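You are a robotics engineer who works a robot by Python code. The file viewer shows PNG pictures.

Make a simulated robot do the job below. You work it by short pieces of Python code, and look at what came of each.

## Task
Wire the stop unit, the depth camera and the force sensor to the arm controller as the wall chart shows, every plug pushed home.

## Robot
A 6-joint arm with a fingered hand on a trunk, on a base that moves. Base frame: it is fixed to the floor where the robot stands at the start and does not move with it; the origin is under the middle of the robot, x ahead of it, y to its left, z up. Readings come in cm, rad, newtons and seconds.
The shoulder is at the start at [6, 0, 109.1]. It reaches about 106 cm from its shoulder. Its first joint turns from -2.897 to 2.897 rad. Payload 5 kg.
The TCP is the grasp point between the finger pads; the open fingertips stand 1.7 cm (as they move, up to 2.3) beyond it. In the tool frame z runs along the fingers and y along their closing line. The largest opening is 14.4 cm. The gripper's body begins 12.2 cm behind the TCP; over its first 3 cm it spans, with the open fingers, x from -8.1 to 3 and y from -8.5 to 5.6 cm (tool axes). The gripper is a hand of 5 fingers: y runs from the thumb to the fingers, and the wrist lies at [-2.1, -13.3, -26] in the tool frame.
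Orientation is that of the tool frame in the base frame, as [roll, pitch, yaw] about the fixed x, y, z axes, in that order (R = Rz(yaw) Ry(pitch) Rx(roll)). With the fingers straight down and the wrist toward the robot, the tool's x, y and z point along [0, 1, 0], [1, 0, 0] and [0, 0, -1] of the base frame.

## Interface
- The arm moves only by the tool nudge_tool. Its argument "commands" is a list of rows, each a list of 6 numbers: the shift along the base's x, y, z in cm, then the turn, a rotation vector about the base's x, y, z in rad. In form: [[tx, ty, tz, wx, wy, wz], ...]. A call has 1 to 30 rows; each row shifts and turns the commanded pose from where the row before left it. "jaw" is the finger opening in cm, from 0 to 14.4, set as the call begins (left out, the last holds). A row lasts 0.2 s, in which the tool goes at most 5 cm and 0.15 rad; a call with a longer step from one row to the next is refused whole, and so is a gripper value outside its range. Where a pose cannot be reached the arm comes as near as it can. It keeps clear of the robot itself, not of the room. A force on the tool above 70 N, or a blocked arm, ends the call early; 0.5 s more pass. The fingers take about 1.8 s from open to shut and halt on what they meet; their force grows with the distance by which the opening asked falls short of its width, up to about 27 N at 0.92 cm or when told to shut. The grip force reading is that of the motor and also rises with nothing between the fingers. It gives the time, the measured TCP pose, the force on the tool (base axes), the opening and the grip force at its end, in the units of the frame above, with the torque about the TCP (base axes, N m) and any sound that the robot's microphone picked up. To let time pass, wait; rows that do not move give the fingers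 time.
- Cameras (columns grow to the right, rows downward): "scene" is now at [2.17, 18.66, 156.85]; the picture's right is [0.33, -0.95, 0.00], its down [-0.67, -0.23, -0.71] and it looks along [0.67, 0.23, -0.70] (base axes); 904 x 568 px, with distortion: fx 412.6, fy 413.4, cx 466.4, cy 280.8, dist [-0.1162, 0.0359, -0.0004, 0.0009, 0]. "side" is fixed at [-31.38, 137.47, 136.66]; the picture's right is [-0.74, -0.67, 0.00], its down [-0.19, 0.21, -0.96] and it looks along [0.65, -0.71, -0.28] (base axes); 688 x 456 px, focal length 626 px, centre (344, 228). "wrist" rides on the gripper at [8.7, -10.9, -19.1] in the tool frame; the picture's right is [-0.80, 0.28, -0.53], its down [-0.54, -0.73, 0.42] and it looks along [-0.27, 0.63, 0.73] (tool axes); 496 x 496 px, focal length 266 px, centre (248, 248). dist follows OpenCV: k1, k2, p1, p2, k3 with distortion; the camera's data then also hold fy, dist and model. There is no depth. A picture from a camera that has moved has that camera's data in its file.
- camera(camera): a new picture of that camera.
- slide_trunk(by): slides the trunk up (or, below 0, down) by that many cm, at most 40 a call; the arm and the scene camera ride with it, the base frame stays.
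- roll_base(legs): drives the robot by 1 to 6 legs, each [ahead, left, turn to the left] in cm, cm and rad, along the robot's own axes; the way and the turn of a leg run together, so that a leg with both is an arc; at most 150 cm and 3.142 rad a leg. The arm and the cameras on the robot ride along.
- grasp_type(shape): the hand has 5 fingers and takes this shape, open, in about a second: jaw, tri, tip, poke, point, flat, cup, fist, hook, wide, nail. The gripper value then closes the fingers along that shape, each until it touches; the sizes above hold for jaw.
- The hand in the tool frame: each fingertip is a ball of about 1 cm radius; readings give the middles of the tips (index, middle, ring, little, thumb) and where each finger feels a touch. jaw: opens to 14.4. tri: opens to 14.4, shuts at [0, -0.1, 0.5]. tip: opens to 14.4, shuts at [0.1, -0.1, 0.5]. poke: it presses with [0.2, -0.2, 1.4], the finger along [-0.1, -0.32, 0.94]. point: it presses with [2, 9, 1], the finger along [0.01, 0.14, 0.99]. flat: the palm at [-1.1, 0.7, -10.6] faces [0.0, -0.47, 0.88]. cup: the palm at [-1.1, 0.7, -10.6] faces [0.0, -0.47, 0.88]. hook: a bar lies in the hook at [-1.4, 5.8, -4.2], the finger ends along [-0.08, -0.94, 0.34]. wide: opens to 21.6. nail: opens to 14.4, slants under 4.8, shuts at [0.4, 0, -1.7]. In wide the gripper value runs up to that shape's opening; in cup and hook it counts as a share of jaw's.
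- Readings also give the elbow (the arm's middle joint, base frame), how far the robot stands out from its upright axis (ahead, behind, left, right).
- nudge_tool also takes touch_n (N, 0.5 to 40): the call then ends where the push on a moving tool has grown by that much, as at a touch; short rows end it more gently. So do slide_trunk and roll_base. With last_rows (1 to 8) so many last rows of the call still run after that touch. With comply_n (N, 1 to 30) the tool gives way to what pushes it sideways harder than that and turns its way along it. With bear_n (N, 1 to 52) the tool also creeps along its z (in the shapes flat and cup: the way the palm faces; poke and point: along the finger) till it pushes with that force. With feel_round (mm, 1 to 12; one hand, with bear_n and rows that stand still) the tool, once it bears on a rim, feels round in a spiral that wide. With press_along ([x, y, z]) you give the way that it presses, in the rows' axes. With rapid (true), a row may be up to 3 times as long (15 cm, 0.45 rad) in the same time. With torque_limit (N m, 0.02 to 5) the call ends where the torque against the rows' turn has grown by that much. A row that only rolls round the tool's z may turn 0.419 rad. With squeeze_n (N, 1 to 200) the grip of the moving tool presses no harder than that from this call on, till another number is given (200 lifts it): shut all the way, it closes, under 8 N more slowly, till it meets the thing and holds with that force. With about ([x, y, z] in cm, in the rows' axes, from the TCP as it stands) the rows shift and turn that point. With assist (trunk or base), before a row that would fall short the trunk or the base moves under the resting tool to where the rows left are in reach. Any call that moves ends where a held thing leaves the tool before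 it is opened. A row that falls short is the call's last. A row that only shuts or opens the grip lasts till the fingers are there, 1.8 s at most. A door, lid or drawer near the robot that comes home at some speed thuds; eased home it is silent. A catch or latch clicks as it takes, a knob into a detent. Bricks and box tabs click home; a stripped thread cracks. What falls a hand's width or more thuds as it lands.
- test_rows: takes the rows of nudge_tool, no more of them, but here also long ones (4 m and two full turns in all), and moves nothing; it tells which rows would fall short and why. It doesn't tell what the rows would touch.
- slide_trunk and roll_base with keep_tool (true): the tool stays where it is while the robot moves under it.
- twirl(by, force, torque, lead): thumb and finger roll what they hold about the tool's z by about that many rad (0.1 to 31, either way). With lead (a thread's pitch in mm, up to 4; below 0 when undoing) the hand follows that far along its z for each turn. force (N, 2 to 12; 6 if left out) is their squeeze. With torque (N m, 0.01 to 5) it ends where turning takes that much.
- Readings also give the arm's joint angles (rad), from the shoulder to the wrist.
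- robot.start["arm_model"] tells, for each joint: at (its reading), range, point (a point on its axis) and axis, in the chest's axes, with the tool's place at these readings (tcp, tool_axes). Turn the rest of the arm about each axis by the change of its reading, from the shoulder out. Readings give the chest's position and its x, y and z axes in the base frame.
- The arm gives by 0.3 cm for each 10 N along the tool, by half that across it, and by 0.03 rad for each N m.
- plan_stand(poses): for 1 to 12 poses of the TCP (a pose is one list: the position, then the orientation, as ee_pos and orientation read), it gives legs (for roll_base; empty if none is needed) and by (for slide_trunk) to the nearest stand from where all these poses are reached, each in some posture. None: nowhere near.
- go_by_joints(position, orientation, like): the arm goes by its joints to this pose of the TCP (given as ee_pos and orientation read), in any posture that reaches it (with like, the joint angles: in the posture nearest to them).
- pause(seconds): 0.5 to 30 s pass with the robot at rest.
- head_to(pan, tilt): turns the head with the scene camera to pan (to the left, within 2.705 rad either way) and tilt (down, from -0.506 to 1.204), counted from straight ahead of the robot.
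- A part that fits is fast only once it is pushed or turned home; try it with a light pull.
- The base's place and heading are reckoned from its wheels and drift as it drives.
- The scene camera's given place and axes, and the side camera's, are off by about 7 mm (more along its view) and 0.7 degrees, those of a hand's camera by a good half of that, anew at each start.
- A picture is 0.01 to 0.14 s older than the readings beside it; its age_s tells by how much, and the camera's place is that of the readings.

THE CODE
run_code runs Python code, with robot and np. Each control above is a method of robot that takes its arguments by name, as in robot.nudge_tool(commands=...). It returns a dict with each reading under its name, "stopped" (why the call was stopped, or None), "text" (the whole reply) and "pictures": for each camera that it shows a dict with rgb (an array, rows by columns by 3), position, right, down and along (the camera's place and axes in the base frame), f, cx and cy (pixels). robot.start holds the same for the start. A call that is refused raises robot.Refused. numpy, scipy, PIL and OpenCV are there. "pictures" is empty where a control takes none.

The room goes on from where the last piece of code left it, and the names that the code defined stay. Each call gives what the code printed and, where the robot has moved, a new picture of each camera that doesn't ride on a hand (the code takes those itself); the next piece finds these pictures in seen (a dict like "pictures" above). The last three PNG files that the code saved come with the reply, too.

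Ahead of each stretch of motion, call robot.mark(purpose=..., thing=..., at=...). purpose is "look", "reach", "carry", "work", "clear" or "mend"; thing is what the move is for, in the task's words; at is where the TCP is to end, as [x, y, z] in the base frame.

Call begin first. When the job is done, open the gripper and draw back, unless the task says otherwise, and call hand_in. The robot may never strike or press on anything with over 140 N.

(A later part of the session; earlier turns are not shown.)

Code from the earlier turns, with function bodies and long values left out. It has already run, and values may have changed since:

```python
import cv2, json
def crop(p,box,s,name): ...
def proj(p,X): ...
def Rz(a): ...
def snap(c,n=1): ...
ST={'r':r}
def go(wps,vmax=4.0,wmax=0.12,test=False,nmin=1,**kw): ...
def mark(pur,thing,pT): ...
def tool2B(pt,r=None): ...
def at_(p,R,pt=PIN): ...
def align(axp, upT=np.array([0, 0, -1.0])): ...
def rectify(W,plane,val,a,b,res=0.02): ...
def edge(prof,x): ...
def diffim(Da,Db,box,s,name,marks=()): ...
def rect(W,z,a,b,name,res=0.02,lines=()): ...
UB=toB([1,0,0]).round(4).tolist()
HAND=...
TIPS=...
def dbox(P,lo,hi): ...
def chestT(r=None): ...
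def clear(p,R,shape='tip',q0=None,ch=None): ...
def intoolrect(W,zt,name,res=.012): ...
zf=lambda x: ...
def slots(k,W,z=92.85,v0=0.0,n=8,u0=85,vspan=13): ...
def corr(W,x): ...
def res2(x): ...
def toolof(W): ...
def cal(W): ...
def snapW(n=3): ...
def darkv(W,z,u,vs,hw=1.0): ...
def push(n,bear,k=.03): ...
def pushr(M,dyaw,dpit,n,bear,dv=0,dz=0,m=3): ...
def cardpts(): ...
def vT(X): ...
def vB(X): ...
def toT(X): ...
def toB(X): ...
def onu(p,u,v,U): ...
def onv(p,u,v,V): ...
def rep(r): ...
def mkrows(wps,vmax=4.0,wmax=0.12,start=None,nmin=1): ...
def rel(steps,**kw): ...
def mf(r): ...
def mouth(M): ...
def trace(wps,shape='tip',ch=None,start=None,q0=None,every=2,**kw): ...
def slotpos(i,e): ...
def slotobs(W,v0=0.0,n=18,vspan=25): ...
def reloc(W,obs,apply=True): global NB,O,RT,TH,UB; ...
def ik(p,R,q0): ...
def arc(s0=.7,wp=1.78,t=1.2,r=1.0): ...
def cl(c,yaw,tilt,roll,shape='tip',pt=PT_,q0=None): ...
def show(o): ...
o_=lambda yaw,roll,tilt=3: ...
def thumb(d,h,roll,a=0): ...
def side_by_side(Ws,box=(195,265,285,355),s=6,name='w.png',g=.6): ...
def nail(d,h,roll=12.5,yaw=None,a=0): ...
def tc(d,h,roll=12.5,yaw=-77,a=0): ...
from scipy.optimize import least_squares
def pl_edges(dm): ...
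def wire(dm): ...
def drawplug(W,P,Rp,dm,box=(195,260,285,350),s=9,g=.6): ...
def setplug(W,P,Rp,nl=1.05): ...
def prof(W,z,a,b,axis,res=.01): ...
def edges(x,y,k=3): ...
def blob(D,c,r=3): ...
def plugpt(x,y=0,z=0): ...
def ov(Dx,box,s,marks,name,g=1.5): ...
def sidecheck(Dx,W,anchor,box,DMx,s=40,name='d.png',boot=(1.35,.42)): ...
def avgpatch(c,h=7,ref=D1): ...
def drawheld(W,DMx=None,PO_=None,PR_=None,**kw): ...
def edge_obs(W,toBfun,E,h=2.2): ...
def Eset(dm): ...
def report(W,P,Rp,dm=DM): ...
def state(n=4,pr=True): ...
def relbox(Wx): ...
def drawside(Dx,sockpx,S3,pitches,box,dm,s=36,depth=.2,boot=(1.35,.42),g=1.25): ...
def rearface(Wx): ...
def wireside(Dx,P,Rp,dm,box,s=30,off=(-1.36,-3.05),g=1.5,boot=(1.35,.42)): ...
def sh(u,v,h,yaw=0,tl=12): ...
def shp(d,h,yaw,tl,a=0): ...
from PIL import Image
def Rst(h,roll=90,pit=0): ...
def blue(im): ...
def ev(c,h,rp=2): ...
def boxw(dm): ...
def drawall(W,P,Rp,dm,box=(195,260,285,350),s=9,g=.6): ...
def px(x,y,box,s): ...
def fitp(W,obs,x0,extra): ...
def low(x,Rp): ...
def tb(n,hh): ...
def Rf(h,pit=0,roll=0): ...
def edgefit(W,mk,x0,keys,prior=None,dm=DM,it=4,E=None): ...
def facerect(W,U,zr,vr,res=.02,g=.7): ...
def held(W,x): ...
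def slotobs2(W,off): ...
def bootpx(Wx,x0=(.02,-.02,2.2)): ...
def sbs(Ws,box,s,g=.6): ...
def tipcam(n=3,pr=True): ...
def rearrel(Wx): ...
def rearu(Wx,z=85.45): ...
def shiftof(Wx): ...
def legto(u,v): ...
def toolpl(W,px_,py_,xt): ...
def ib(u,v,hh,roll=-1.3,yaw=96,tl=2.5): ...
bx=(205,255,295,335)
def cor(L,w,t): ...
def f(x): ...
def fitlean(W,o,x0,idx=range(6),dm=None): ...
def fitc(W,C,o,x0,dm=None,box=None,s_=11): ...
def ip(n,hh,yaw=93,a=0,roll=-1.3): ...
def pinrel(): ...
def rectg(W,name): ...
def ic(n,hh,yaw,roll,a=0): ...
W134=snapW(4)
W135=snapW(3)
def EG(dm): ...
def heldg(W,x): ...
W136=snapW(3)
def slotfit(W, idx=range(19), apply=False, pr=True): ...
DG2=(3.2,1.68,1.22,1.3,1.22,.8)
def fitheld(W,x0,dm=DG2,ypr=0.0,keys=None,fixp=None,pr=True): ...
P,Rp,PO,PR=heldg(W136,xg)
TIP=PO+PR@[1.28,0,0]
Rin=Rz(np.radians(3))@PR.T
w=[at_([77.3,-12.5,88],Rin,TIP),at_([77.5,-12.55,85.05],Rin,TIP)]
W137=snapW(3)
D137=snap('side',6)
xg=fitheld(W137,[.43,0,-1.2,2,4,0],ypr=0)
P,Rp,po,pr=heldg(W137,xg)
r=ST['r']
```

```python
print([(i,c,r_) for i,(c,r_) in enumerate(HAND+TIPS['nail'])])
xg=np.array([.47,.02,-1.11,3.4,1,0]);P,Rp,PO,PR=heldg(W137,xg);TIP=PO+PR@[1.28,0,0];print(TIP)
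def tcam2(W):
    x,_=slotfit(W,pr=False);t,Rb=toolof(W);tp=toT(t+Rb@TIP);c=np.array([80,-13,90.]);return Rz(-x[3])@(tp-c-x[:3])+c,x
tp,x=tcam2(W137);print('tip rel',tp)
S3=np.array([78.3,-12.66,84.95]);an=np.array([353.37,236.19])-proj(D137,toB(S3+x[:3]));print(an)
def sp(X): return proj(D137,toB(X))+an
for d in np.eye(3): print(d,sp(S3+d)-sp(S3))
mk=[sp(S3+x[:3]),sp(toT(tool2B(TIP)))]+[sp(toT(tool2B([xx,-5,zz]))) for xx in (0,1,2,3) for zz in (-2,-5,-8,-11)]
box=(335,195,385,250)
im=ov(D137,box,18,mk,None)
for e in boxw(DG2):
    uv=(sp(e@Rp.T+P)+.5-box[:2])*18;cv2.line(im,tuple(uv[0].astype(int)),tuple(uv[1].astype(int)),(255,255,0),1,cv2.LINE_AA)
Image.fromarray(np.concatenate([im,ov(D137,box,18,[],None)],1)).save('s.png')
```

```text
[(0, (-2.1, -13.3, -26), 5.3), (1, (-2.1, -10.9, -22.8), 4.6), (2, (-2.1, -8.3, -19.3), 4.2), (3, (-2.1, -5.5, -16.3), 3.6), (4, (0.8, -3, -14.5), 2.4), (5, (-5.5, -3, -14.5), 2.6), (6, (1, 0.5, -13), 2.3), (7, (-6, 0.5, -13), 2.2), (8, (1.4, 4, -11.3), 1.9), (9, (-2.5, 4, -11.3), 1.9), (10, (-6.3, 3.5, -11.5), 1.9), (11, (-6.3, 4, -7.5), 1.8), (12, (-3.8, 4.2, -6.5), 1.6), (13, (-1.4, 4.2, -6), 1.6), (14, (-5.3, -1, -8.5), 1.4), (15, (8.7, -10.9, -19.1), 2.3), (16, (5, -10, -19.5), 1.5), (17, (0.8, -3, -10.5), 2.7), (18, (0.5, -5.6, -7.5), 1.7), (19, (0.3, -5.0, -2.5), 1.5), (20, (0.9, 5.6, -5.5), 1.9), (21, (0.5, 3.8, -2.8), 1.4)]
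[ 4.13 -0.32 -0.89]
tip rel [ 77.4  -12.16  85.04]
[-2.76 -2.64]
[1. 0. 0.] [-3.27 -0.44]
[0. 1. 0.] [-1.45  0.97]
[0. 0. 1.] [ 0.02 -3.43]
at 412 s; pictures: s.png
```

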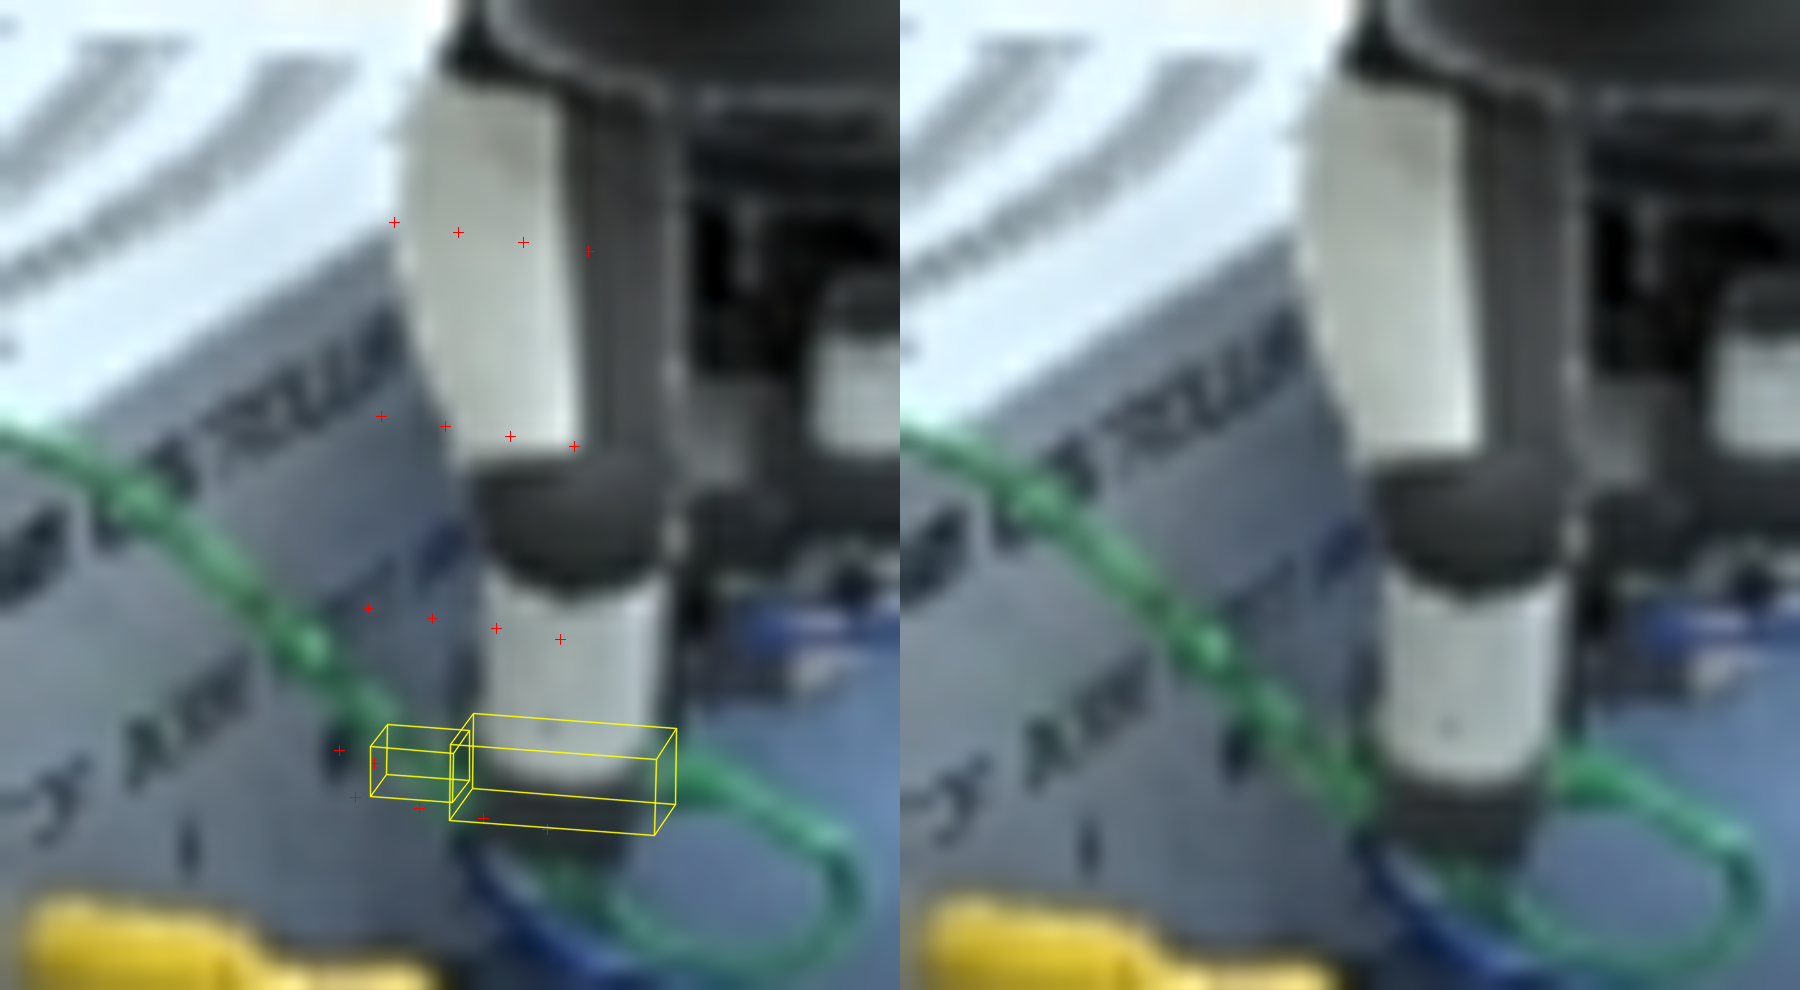

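```python
D137=snap('side',14)
box=(349,228,381,244);s=45
def sideov(D,P,Rp,box,s,draw=True,g=1.9):
    im=ov(D,box,s,[sp(S3+x[:3])] if draw else [],None,g=g)
    if draw:
        L=DG2[0]
        E=boxw(DG2)+[np.array([[-L,0,z],[-L-1.25,0,z*.7]]) for z in (.42,-.42)]+[np.array([[-L-1.25,0,-.3],[-L-1.25,0,.3]])]
        for e in E:
            uv=(sp(e@Rp.T+P)+.5-box[:2])*s;cv2.line(im,tuple(uv[0].astype(int)),tuple(uv[1].astype(int)),(255,255,0),1,cv2.LINE_AA)
    return im
Image.fromarray(np.concatenate([sideov(D137,P,Rp,box,s),sideov(D137,P,Rp,box,s,False)],0)).save('s.png')
g_=D137['rgb'].astype(int)
np.set_printoptions(linewidth=200)
print(np.arange(352,380))
for y in range(231,243): print(y,(g_[y,352:380,1]-(g_[y,352:380,0]+g_[y,352:380,2])//2))
for y in range(231,243): print(y,(g_[y,352:364,0]))
```

```text
[352 353 354 355 356 357 358 359 360 361 362 363 364 365 366 367 368 369 370 371 372 373 374 375 376 377 378 379]
231 [28 20 10  4  1  0  0  0  1  1  3  4  5  5  5  5  5  4  3  2  1  0  0  0 -2 -3 -4 -3]
232 [21 21 15 11  6  2  1  0  1  2  3  4  4  5  5  5  5  4  3  2  0  1  0  0  0 -1 -1  0]
233 [13 20 22 19 13  6  2  1  1  3  4  4  5  5  4  6  5  4  3  2  1  0  0  0  0  0  0  1]
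234 [ 7 15 22 25 20 11  5  3  4  5  5  5  4  5  5  5  4  4  5  5  3  1  0  0  0 -1  0  0]
235 [ 3  8 16 22 23 17 10  8  8  7  5  5  4  5  4  5  5  5  7  9  9  6  3  1  0  0 -1 -1]
236 [ 1  4  8 15 20 19 16 15 13  8  6  4  4  4  5  5  5  6  9 16 20 18 14  9  4  1  0 -1]
237 [ 1  1  3  7 13 18 22 23 19 12  6  4  4  4  4  5  4  5 10 20 28 31 27 21 13  6  2  0]
238 [ 0  1  1  3  7 13 20 26 24 14  6  3  2  3  3  3  3  4  9 18 29 34 33 30 23 16  9  4]
239 [ 0  1  1  1  2  6 13 21 21 13  6  2  2  2  2  2  2  4  7 12 18 21 23 25 24 23 19 14]
240 [ 0  0  0  1  1  3  6 11 13  8  4  2  1  2  1  1  1  3  4  6  7  8 10 12 16 22 25 25]
241 [ 1  0  0  0  0  1  1  4  4  3  2  3  4  4  3  2  1  1  2  1  1  1  1  2  6 12 19 25]
242 [ 0  0  0  0 -1  0 -1  0  0 -1  0  4  7  8  7  5  3  1  1 -1 -2 -1 -1 -1  0  3  9 16]
231 [56 40 42 47 47 49 52 52 38 48 88 95]
232 [36 29 36 43 43 47 51 48 35 42 87 96]
233 [49 39 38 53 48 44 48 43 32 44 86 98]
234 [59 46 35 46 56 46 48 48 34 58 88 96]
235 [58 32 23 36 44 39 48 52 40 61 91 99]
236 [ 53  21  24  42  43  36  44  52  29  45  82 100]
237 [54 26 33 43 48 48 40 43 25 33 56 79]
238 [59 42 50 50 50 54 46 40 41 33 34 42]
239 [58 54 55 52 49 46 44 38 41 34 30 29]
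240 [55 54 53 50 46 45 45 43 35 29 29 29]
241 [56 55 53 50 47 46 47 45 21 22 28 25]
242 [56 54 52 49 48 47 48 43 23 24 42 34]
at 412 s; pictures: s.png
```

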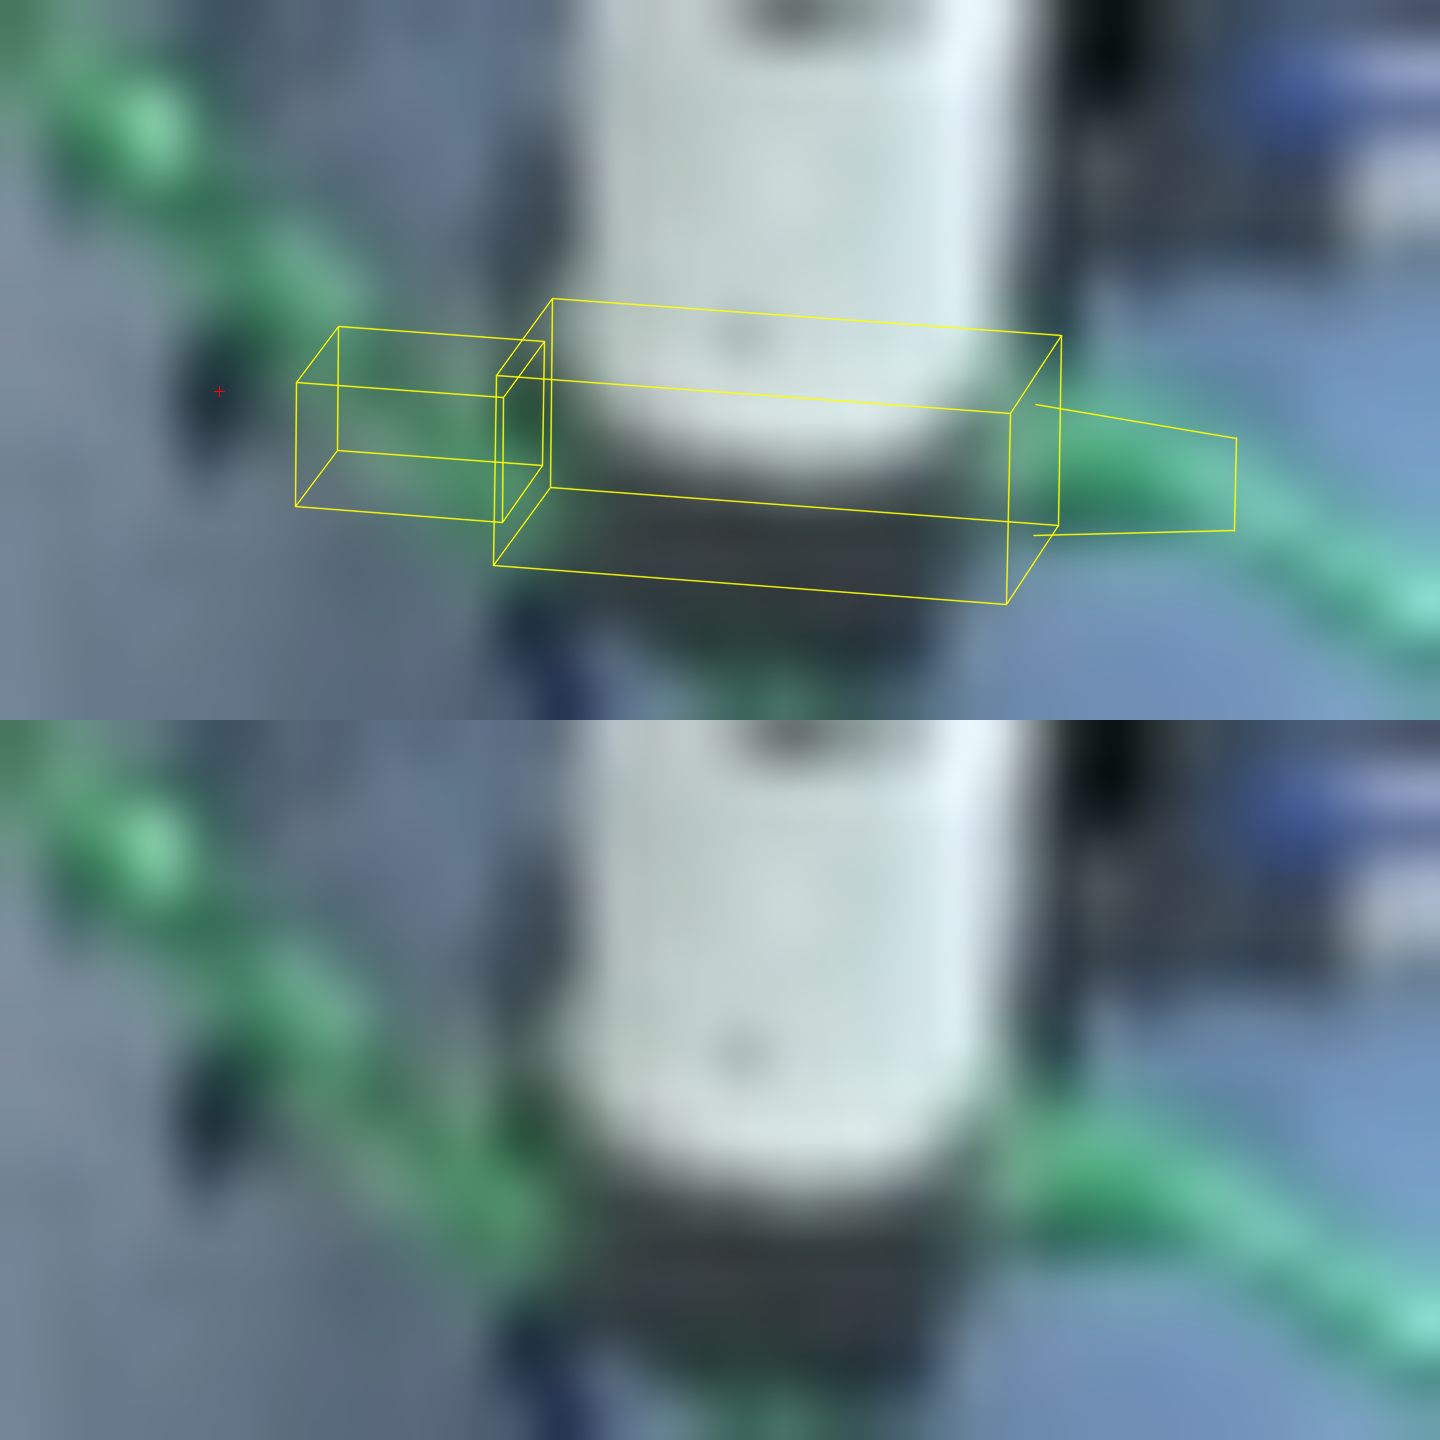

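```python
x,ob=slotfit(W137,apply=True);x=x*[0,0,1,0];rep(ST['r'])
print(toT(tool2B(TIP)))
mark('work','green plug into the FORCE socket',[75.4,-12.5,83.8])
Rin=Rz(np.radians(7))@Rf(0,-1)@PR.T
r=go([at_([77.85,-12.48,85.0],Rin,TIP)],vmax=.3,wmax=.03,touch_n=3)
r=rel([[0.12,0,0]]*3+[[0,0,0]]*4,bear_n=2.2,press_along=UB)
W138=snapW(3);D138=snap('side',6)
xg2=fitheld(W138,xg,ypr=0,keys=['far_f','far_m','near_bot','rear','front','fvert']);print(tcam2(W138))
Image.fromarray(sbs([W137,W138],bx,8,g=.5)).save('w2.png')
P,Rp=heldg(W138,xg)[:2];an=np.array([353.37,236.19])-proj(D138,toB(S3+x[:3]))
Image.fromarray(np.concatenate([sideov(D138,P,Rp,box,s),sideov(D138,P,Rp,box,s,False)],0)).save('s.png')
```

```text
shift [-0.12  0.25 -0.06] rot deg 0.02 rms 0.18 31
t 412.0 TCP [ 73.5  -12.95  83.76] yaw 5.9 z [ 0.07 -0.01 -1.  ] F [-0.91 -0.55  1.4 ] M [-0.03 -0.02  0.01] w 1.13 g 23.8
   tips [0.64, 1.61, -1.46] [0.32, -1.71, -1.78] = [ 74.21 -14.48  85.28] [ 73.53 -11.21  85.53] q [-0.126, 0.859, 0.0, 1.56, -1.246, 0.852, 1.864]
   > touch: [[0.29, 1.02, -1.11], -, -, -, [0.18, -0.81, -1.36]]
[ 77.51 -12.21  84.91]
t 413.5 TCP [ 73.76 -12.91  83.96] yaw 1.6 z [ 0.08 -0.01 -1.  ] F [-0.97  0.93  0.8 ] M [ 0.   -0.03  0.01] w 1.09 g 24.1
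   tips [0.64, 1.61, -1.46] [0.32, -1.71, -1.78] = [ 74.32 -14.48  85.49] [ 73.89 -11.17  85.73] q [-0.133, 0.876, 0.0, 1.525, -1.229, 0.906, 1.887]
   > touch: [[0.37, 0.98, -1.24], -, -, -, [0.16, -0.81, -1.47]]
t 415.1 TCP [ 74.36 -12.98  84.  ] yaw 1.5 z [ 0.08 -0.01 -1.  ] F [-3.26 -0.03  1.3 ] M [ 0.03 -0.04 -0.06] w 1.08 g 24.2
   tips [0.64, 1.61, -1.46] [0.23, -1.72, -1.77] = [ 74.92 -14.56  85.53] [ 74.41 -11.23  85.76] q [-0.134, 0.887, 0.0, 1.504, -1.22, 0.916, 1.873]
   > touch: [[0.41, 0.92, -1.44], -, -, -, [0.25, -0.76, -1.49]]
   plug tip [ 78.4  -12.54  85.22] mean F [-2.93 -0.49  0.21]
[ 0.51 -0.08 -1.24  0.89  4.2   0.  ] tip [ 4.18 -0.27 -0.81] far_f 0.15/-5 far_m -0.22/6 near_bot 0.19/-2 rear -0.10/-3 front -0.16/1 fvert 0.18/7
(array([ 78.21, -12.53,  85.23]), array([ 0.07, -0.07,  0.05,  0.  ]))
at 415 s; pictures: scene, side, w2.png, s.png
```

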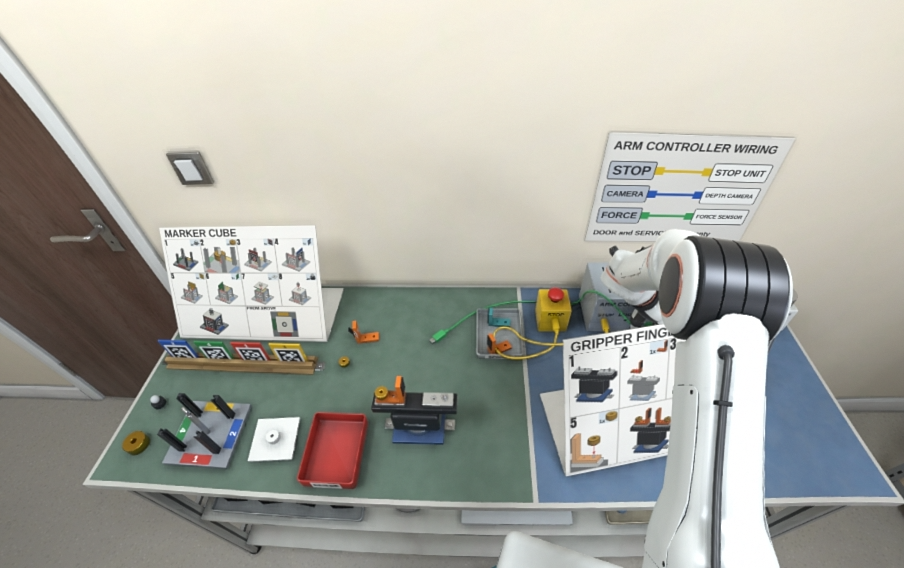

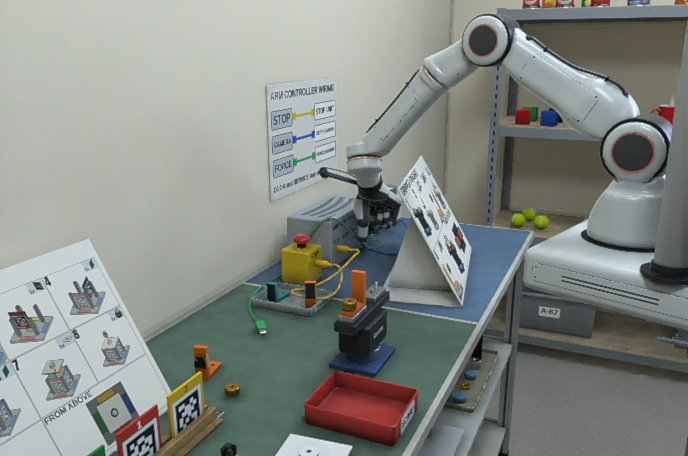

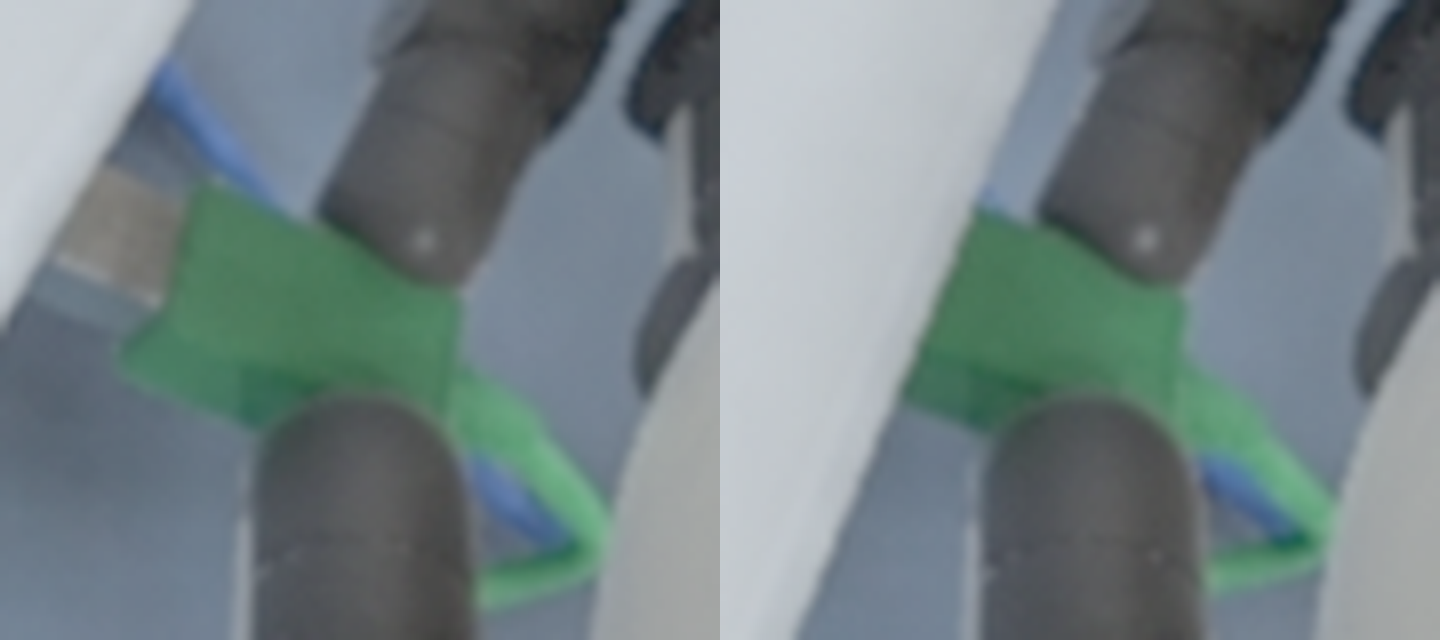

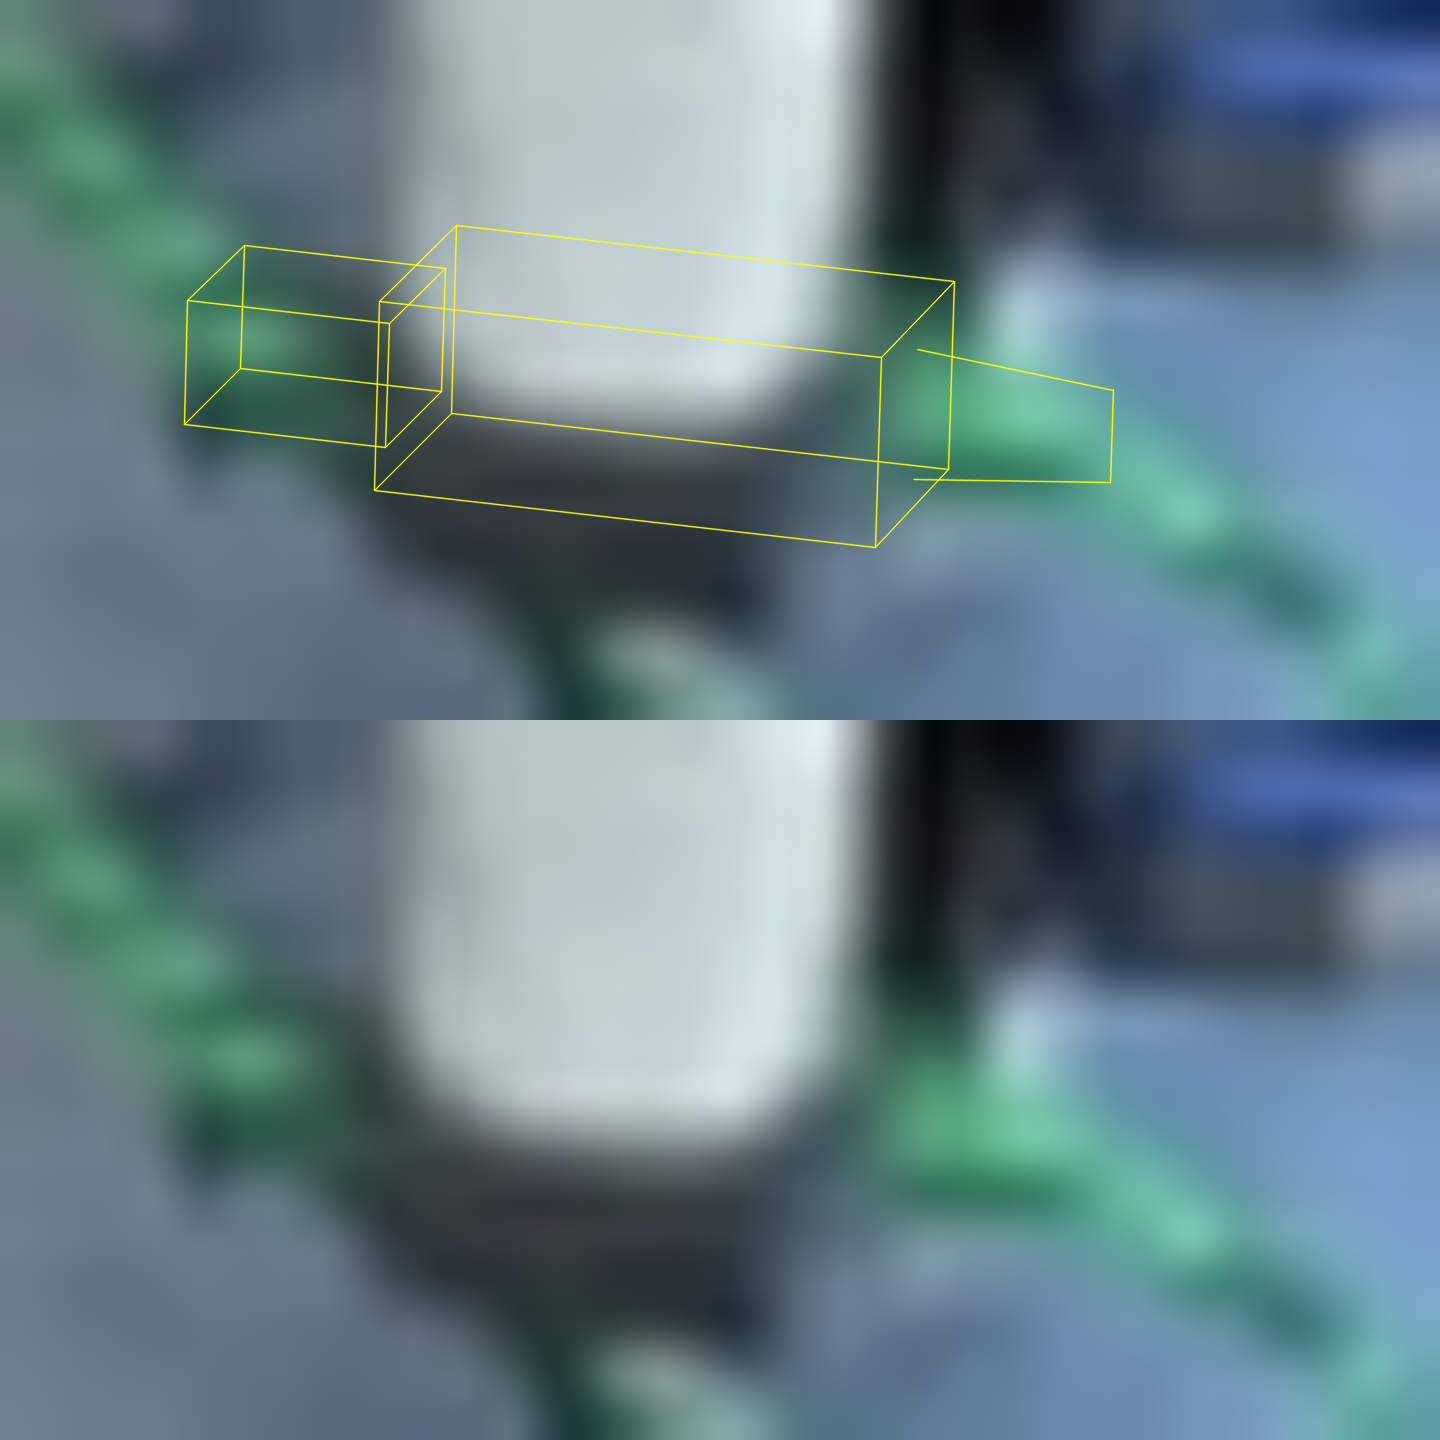

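```python
r=rel([[0,0,-0.12]]*3+[[0,0,0]]*3,bear_n=2.2,press_along=UB)
W139=snapW(3);print(tcam2(W139))
Image.fromarray(sbs([W138,W139],bx,8,g=.5)).save('w2.png')
```

```text
t 416.5 TCP [ 74.3  -12.99  83.64] yaw 1.6 z [ 0.08 -0.01 -1.  ] F [-2.1  -1.02  0.1 ] M [-0.01 -0.02  0.  ] w 1.08 g 24.2
   tips [0.64, 1.61, -1.46] [0.23, -1.72, -1.77] = [ 74.86 -14.56  85.17] [ 74.34 -11.24  85.39] q [-0.136, 0.895, 0.0, 1.497, -1.223, 0.915, 1.878]
   > touch: [[0.41, 1.02, -1.47], -, -, -, [0.28, -0.86, -1.46]]
   plug tip [ 78.33 -12.55  84.86] mean F [-1.31 -0.31  0.41]
(array([ 78.35, -12.51,  84.82]), array([ 0.11, -0.06,  0.05, -0.  ]))
at 417 s; pictures: scene, side, w2.png
```

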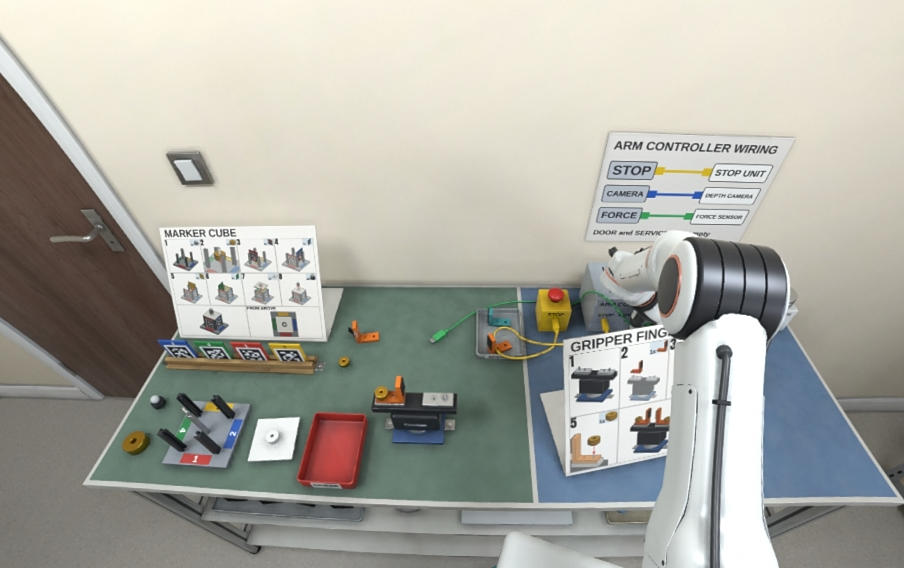

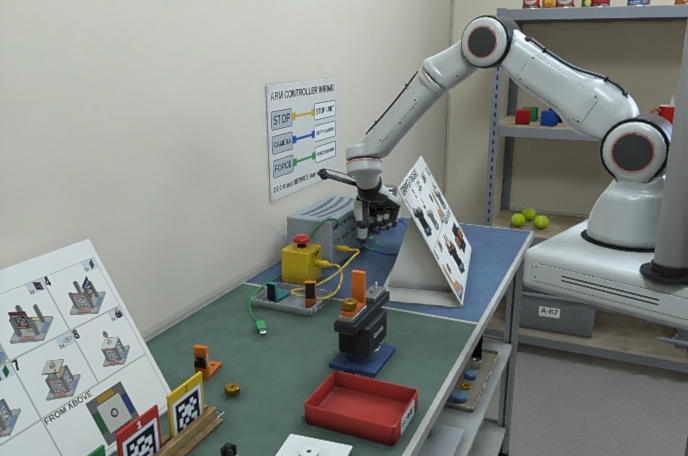

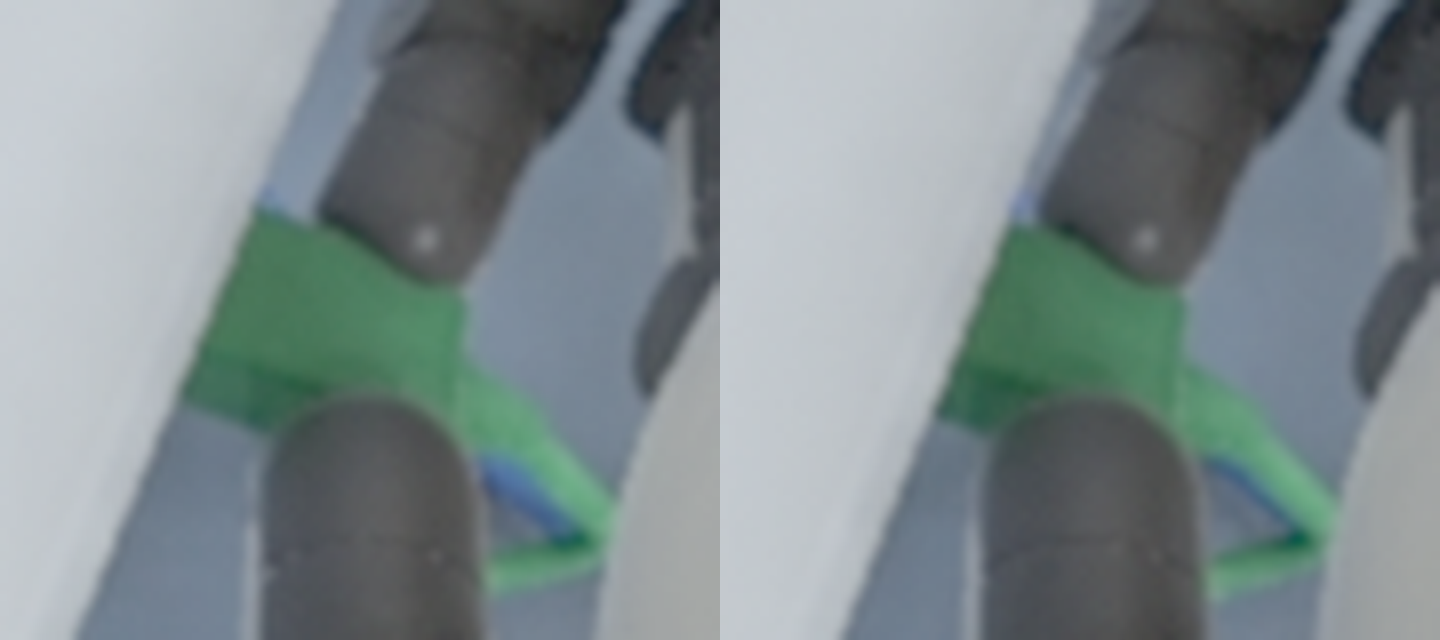

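```python
M=toT(tool2B(TIP))
r=pushr(M,-4,0,8,3.0,dv=-0.12,dz=0.03,m=4)
W140=snapW(3);print(tcam2(W140))
Image.fromarray(sbs([W139,W140],bx,8,g=.5)).save('w2.png')
```

```text
t 418.3 TCP [ 74.37 -12.74  83.6 ] yaw -2.2 z [ 0.08 -0.02 -1.  ] F [-2.87  1.21  0.  ] M [-0.01 -0.05  0.02] w 1.09 g 24.7
   tips [0.64, 1.61, -1.46] [0.23, -1.72, -1.77] = [ 74.83 -14.35  85.13] [ 74.53 -11.    85.36] q [-0.145, 0.915, 0.0, 1.459, -1.199, 0.979, 1.878]
   > touch: [[0.42, 0.98, -1.41], -, -, -, [0.41, -0.76, -1.44]]
   plug tip [ 78.42 -12.56  84.81] mean F [-2.89  0.25 -0.21]
   mean [-2.89  0.25 -0.21] mouth (array([-2.87,  1.21,  0.  ]), array([ 0.  , -0.01, -0.03]))
(array([ 78.34, -12.67,  84.81]), array([ 0.07, -0.1 , -0.03, -0.  ]))
at 418 s; pictures: scene, side, w2.png
```

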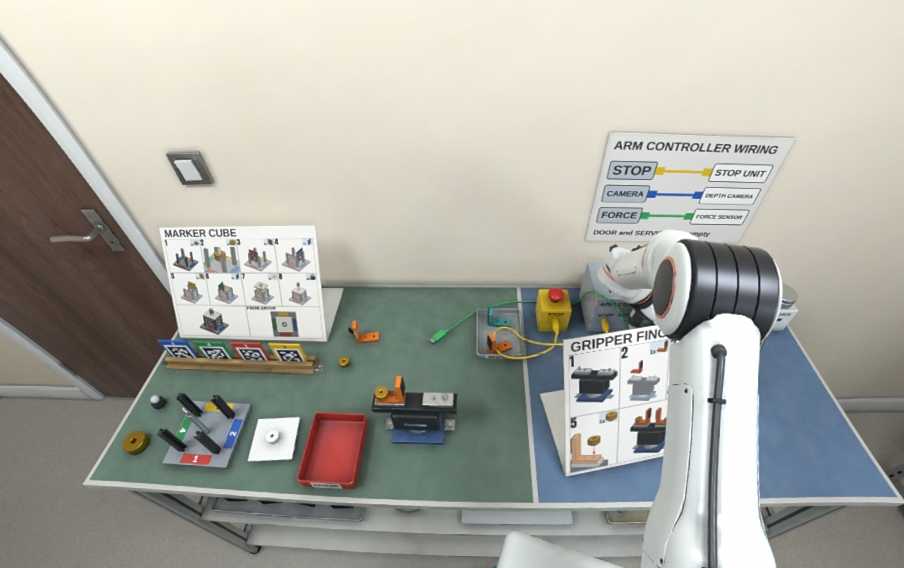

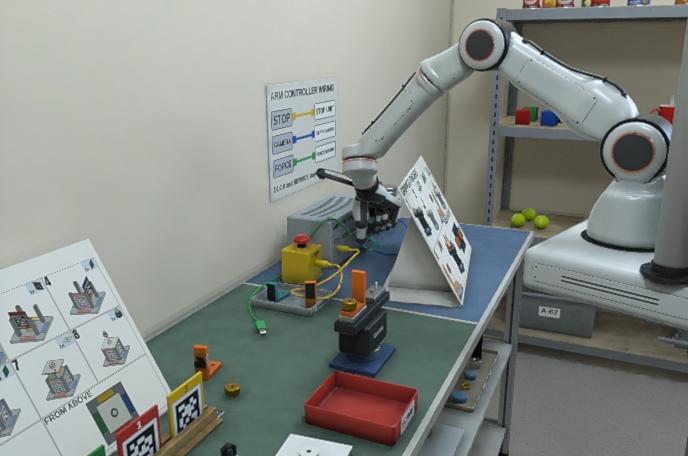

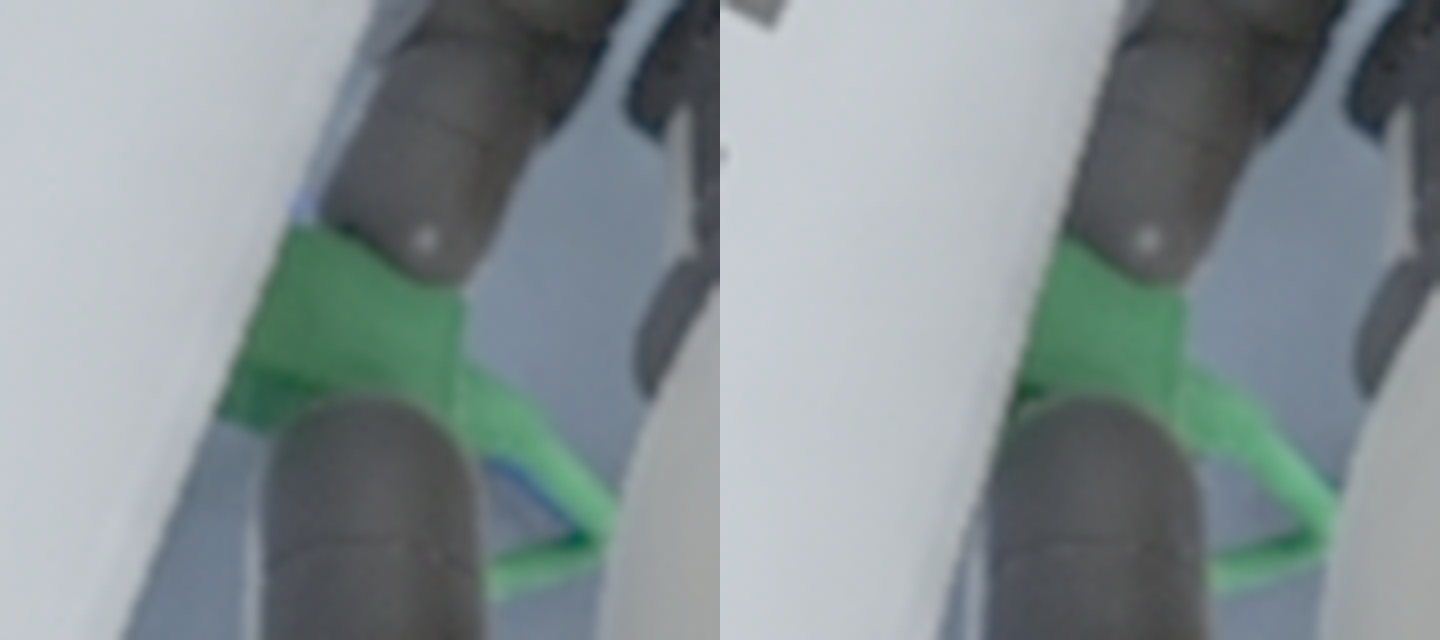

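```python
r=rel([[0,-0.06,0]]*3+[[0,0,0]]*4,bear_n=3.0,press_along=UB)
W141=snapW(3);print(tcam2(W141),mouth(M))
```

```text
t 419.9 TCP [ 74.53 -13.03  83.57] yaw -2.2 z [ 0.08 -0.02 -1.  ] F [-2.03  0.22  0.5 ] M [-0.01 -0.02  0.02] w 1.09 g 23.9
   tips [0.64, 1.61, -1.46] [0.23, -1.72, -1.77] = [ 74.99 -14.64  85.1 ] [ 74.69 -11.29  85.32] q [-0.143, 0.916, 0.0, 1.457, -1.199, 0.979, 1.876]
   > touch: [[0.35, 1.0, -1.4], -, -, -, [0.36, -0.79, -1.52]]
   plug tip [ 78.58 -12.85  84.77] mean F [-2.59  0.67  0.01]
(array([ 78.39, -12.81,  84.82]), array([ 0.12, -0.03,  0.12,  0.  ])) (array([-2.03,  0.22,  0.5 ]), array([-0.01,  0.03,  0.  ]))
at 420 s; pictures: scene, side
```

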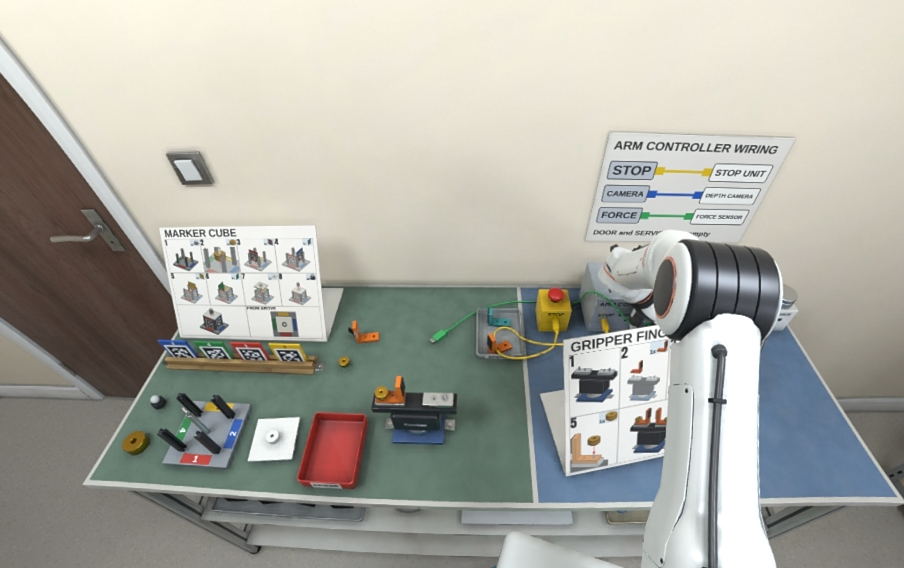

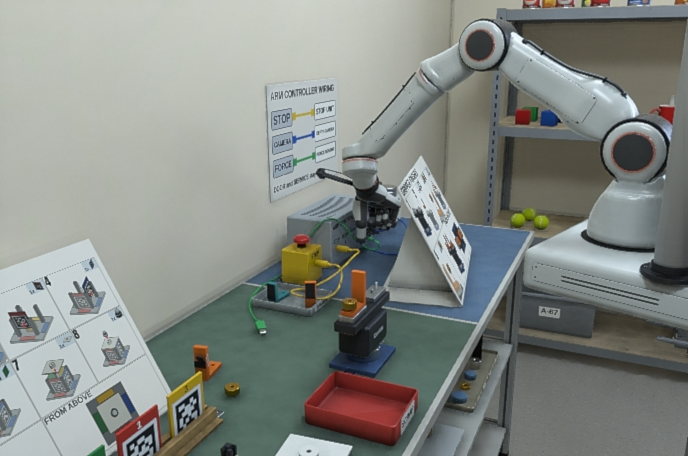

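```python
r=rel([[0,0,0]]*7,bear_n=6.5,press_along=UB)
W142=snapW(3);print(tcam2(W142),mouth(M))
Image.fromarray(sbs([W141,W142],bx,8,g=.5)).save('w2.png')
D142=snap('side',6)
P,Rp=heldg(W142,xg)[:2]
Image.fromarray(np.concatenate([sideov(D142,P,Rp,box,s),sideov(D142,P,Rp,box,s,False)],0)).save('s.png')
```

```text
t 421.5 TCP [ 74.57 -13.07  83.57] yaw -2.2 z [ 0.08 -0.02 -1.  ] F [-5.38  0.22  0.9 ] M [-0.02 -0.1   0.04] w 1.09 g 24.1
   tips [0.64, 1.61, -1.46] [0.16, -1.57, -1.8] = [ 75.03 -14.67  85.1 ] [ 74.65 -11.47  85.35] q [-0.141, 0.918, 0.0, 1.454, -1.199, 0.979, 1.874]
   > touch: [[0.41, 0.99, -1.34], -, -, -, [0.44, -0.8, -1.49]]
   plug tip [ 78.62 -12.89  84.78] mean F [-5.65 -0.33  0.53]
(array([ 78.42, -12.85,  84.84]), array([ 0.12, -0.03,  0.12,  0.  ])) (array([-5.38,  0.22,  0.9 ]), array([-0.02,  0.  ,  0.  ]))
at 422 s; pictures: scene, side, w2.png, s.png
```

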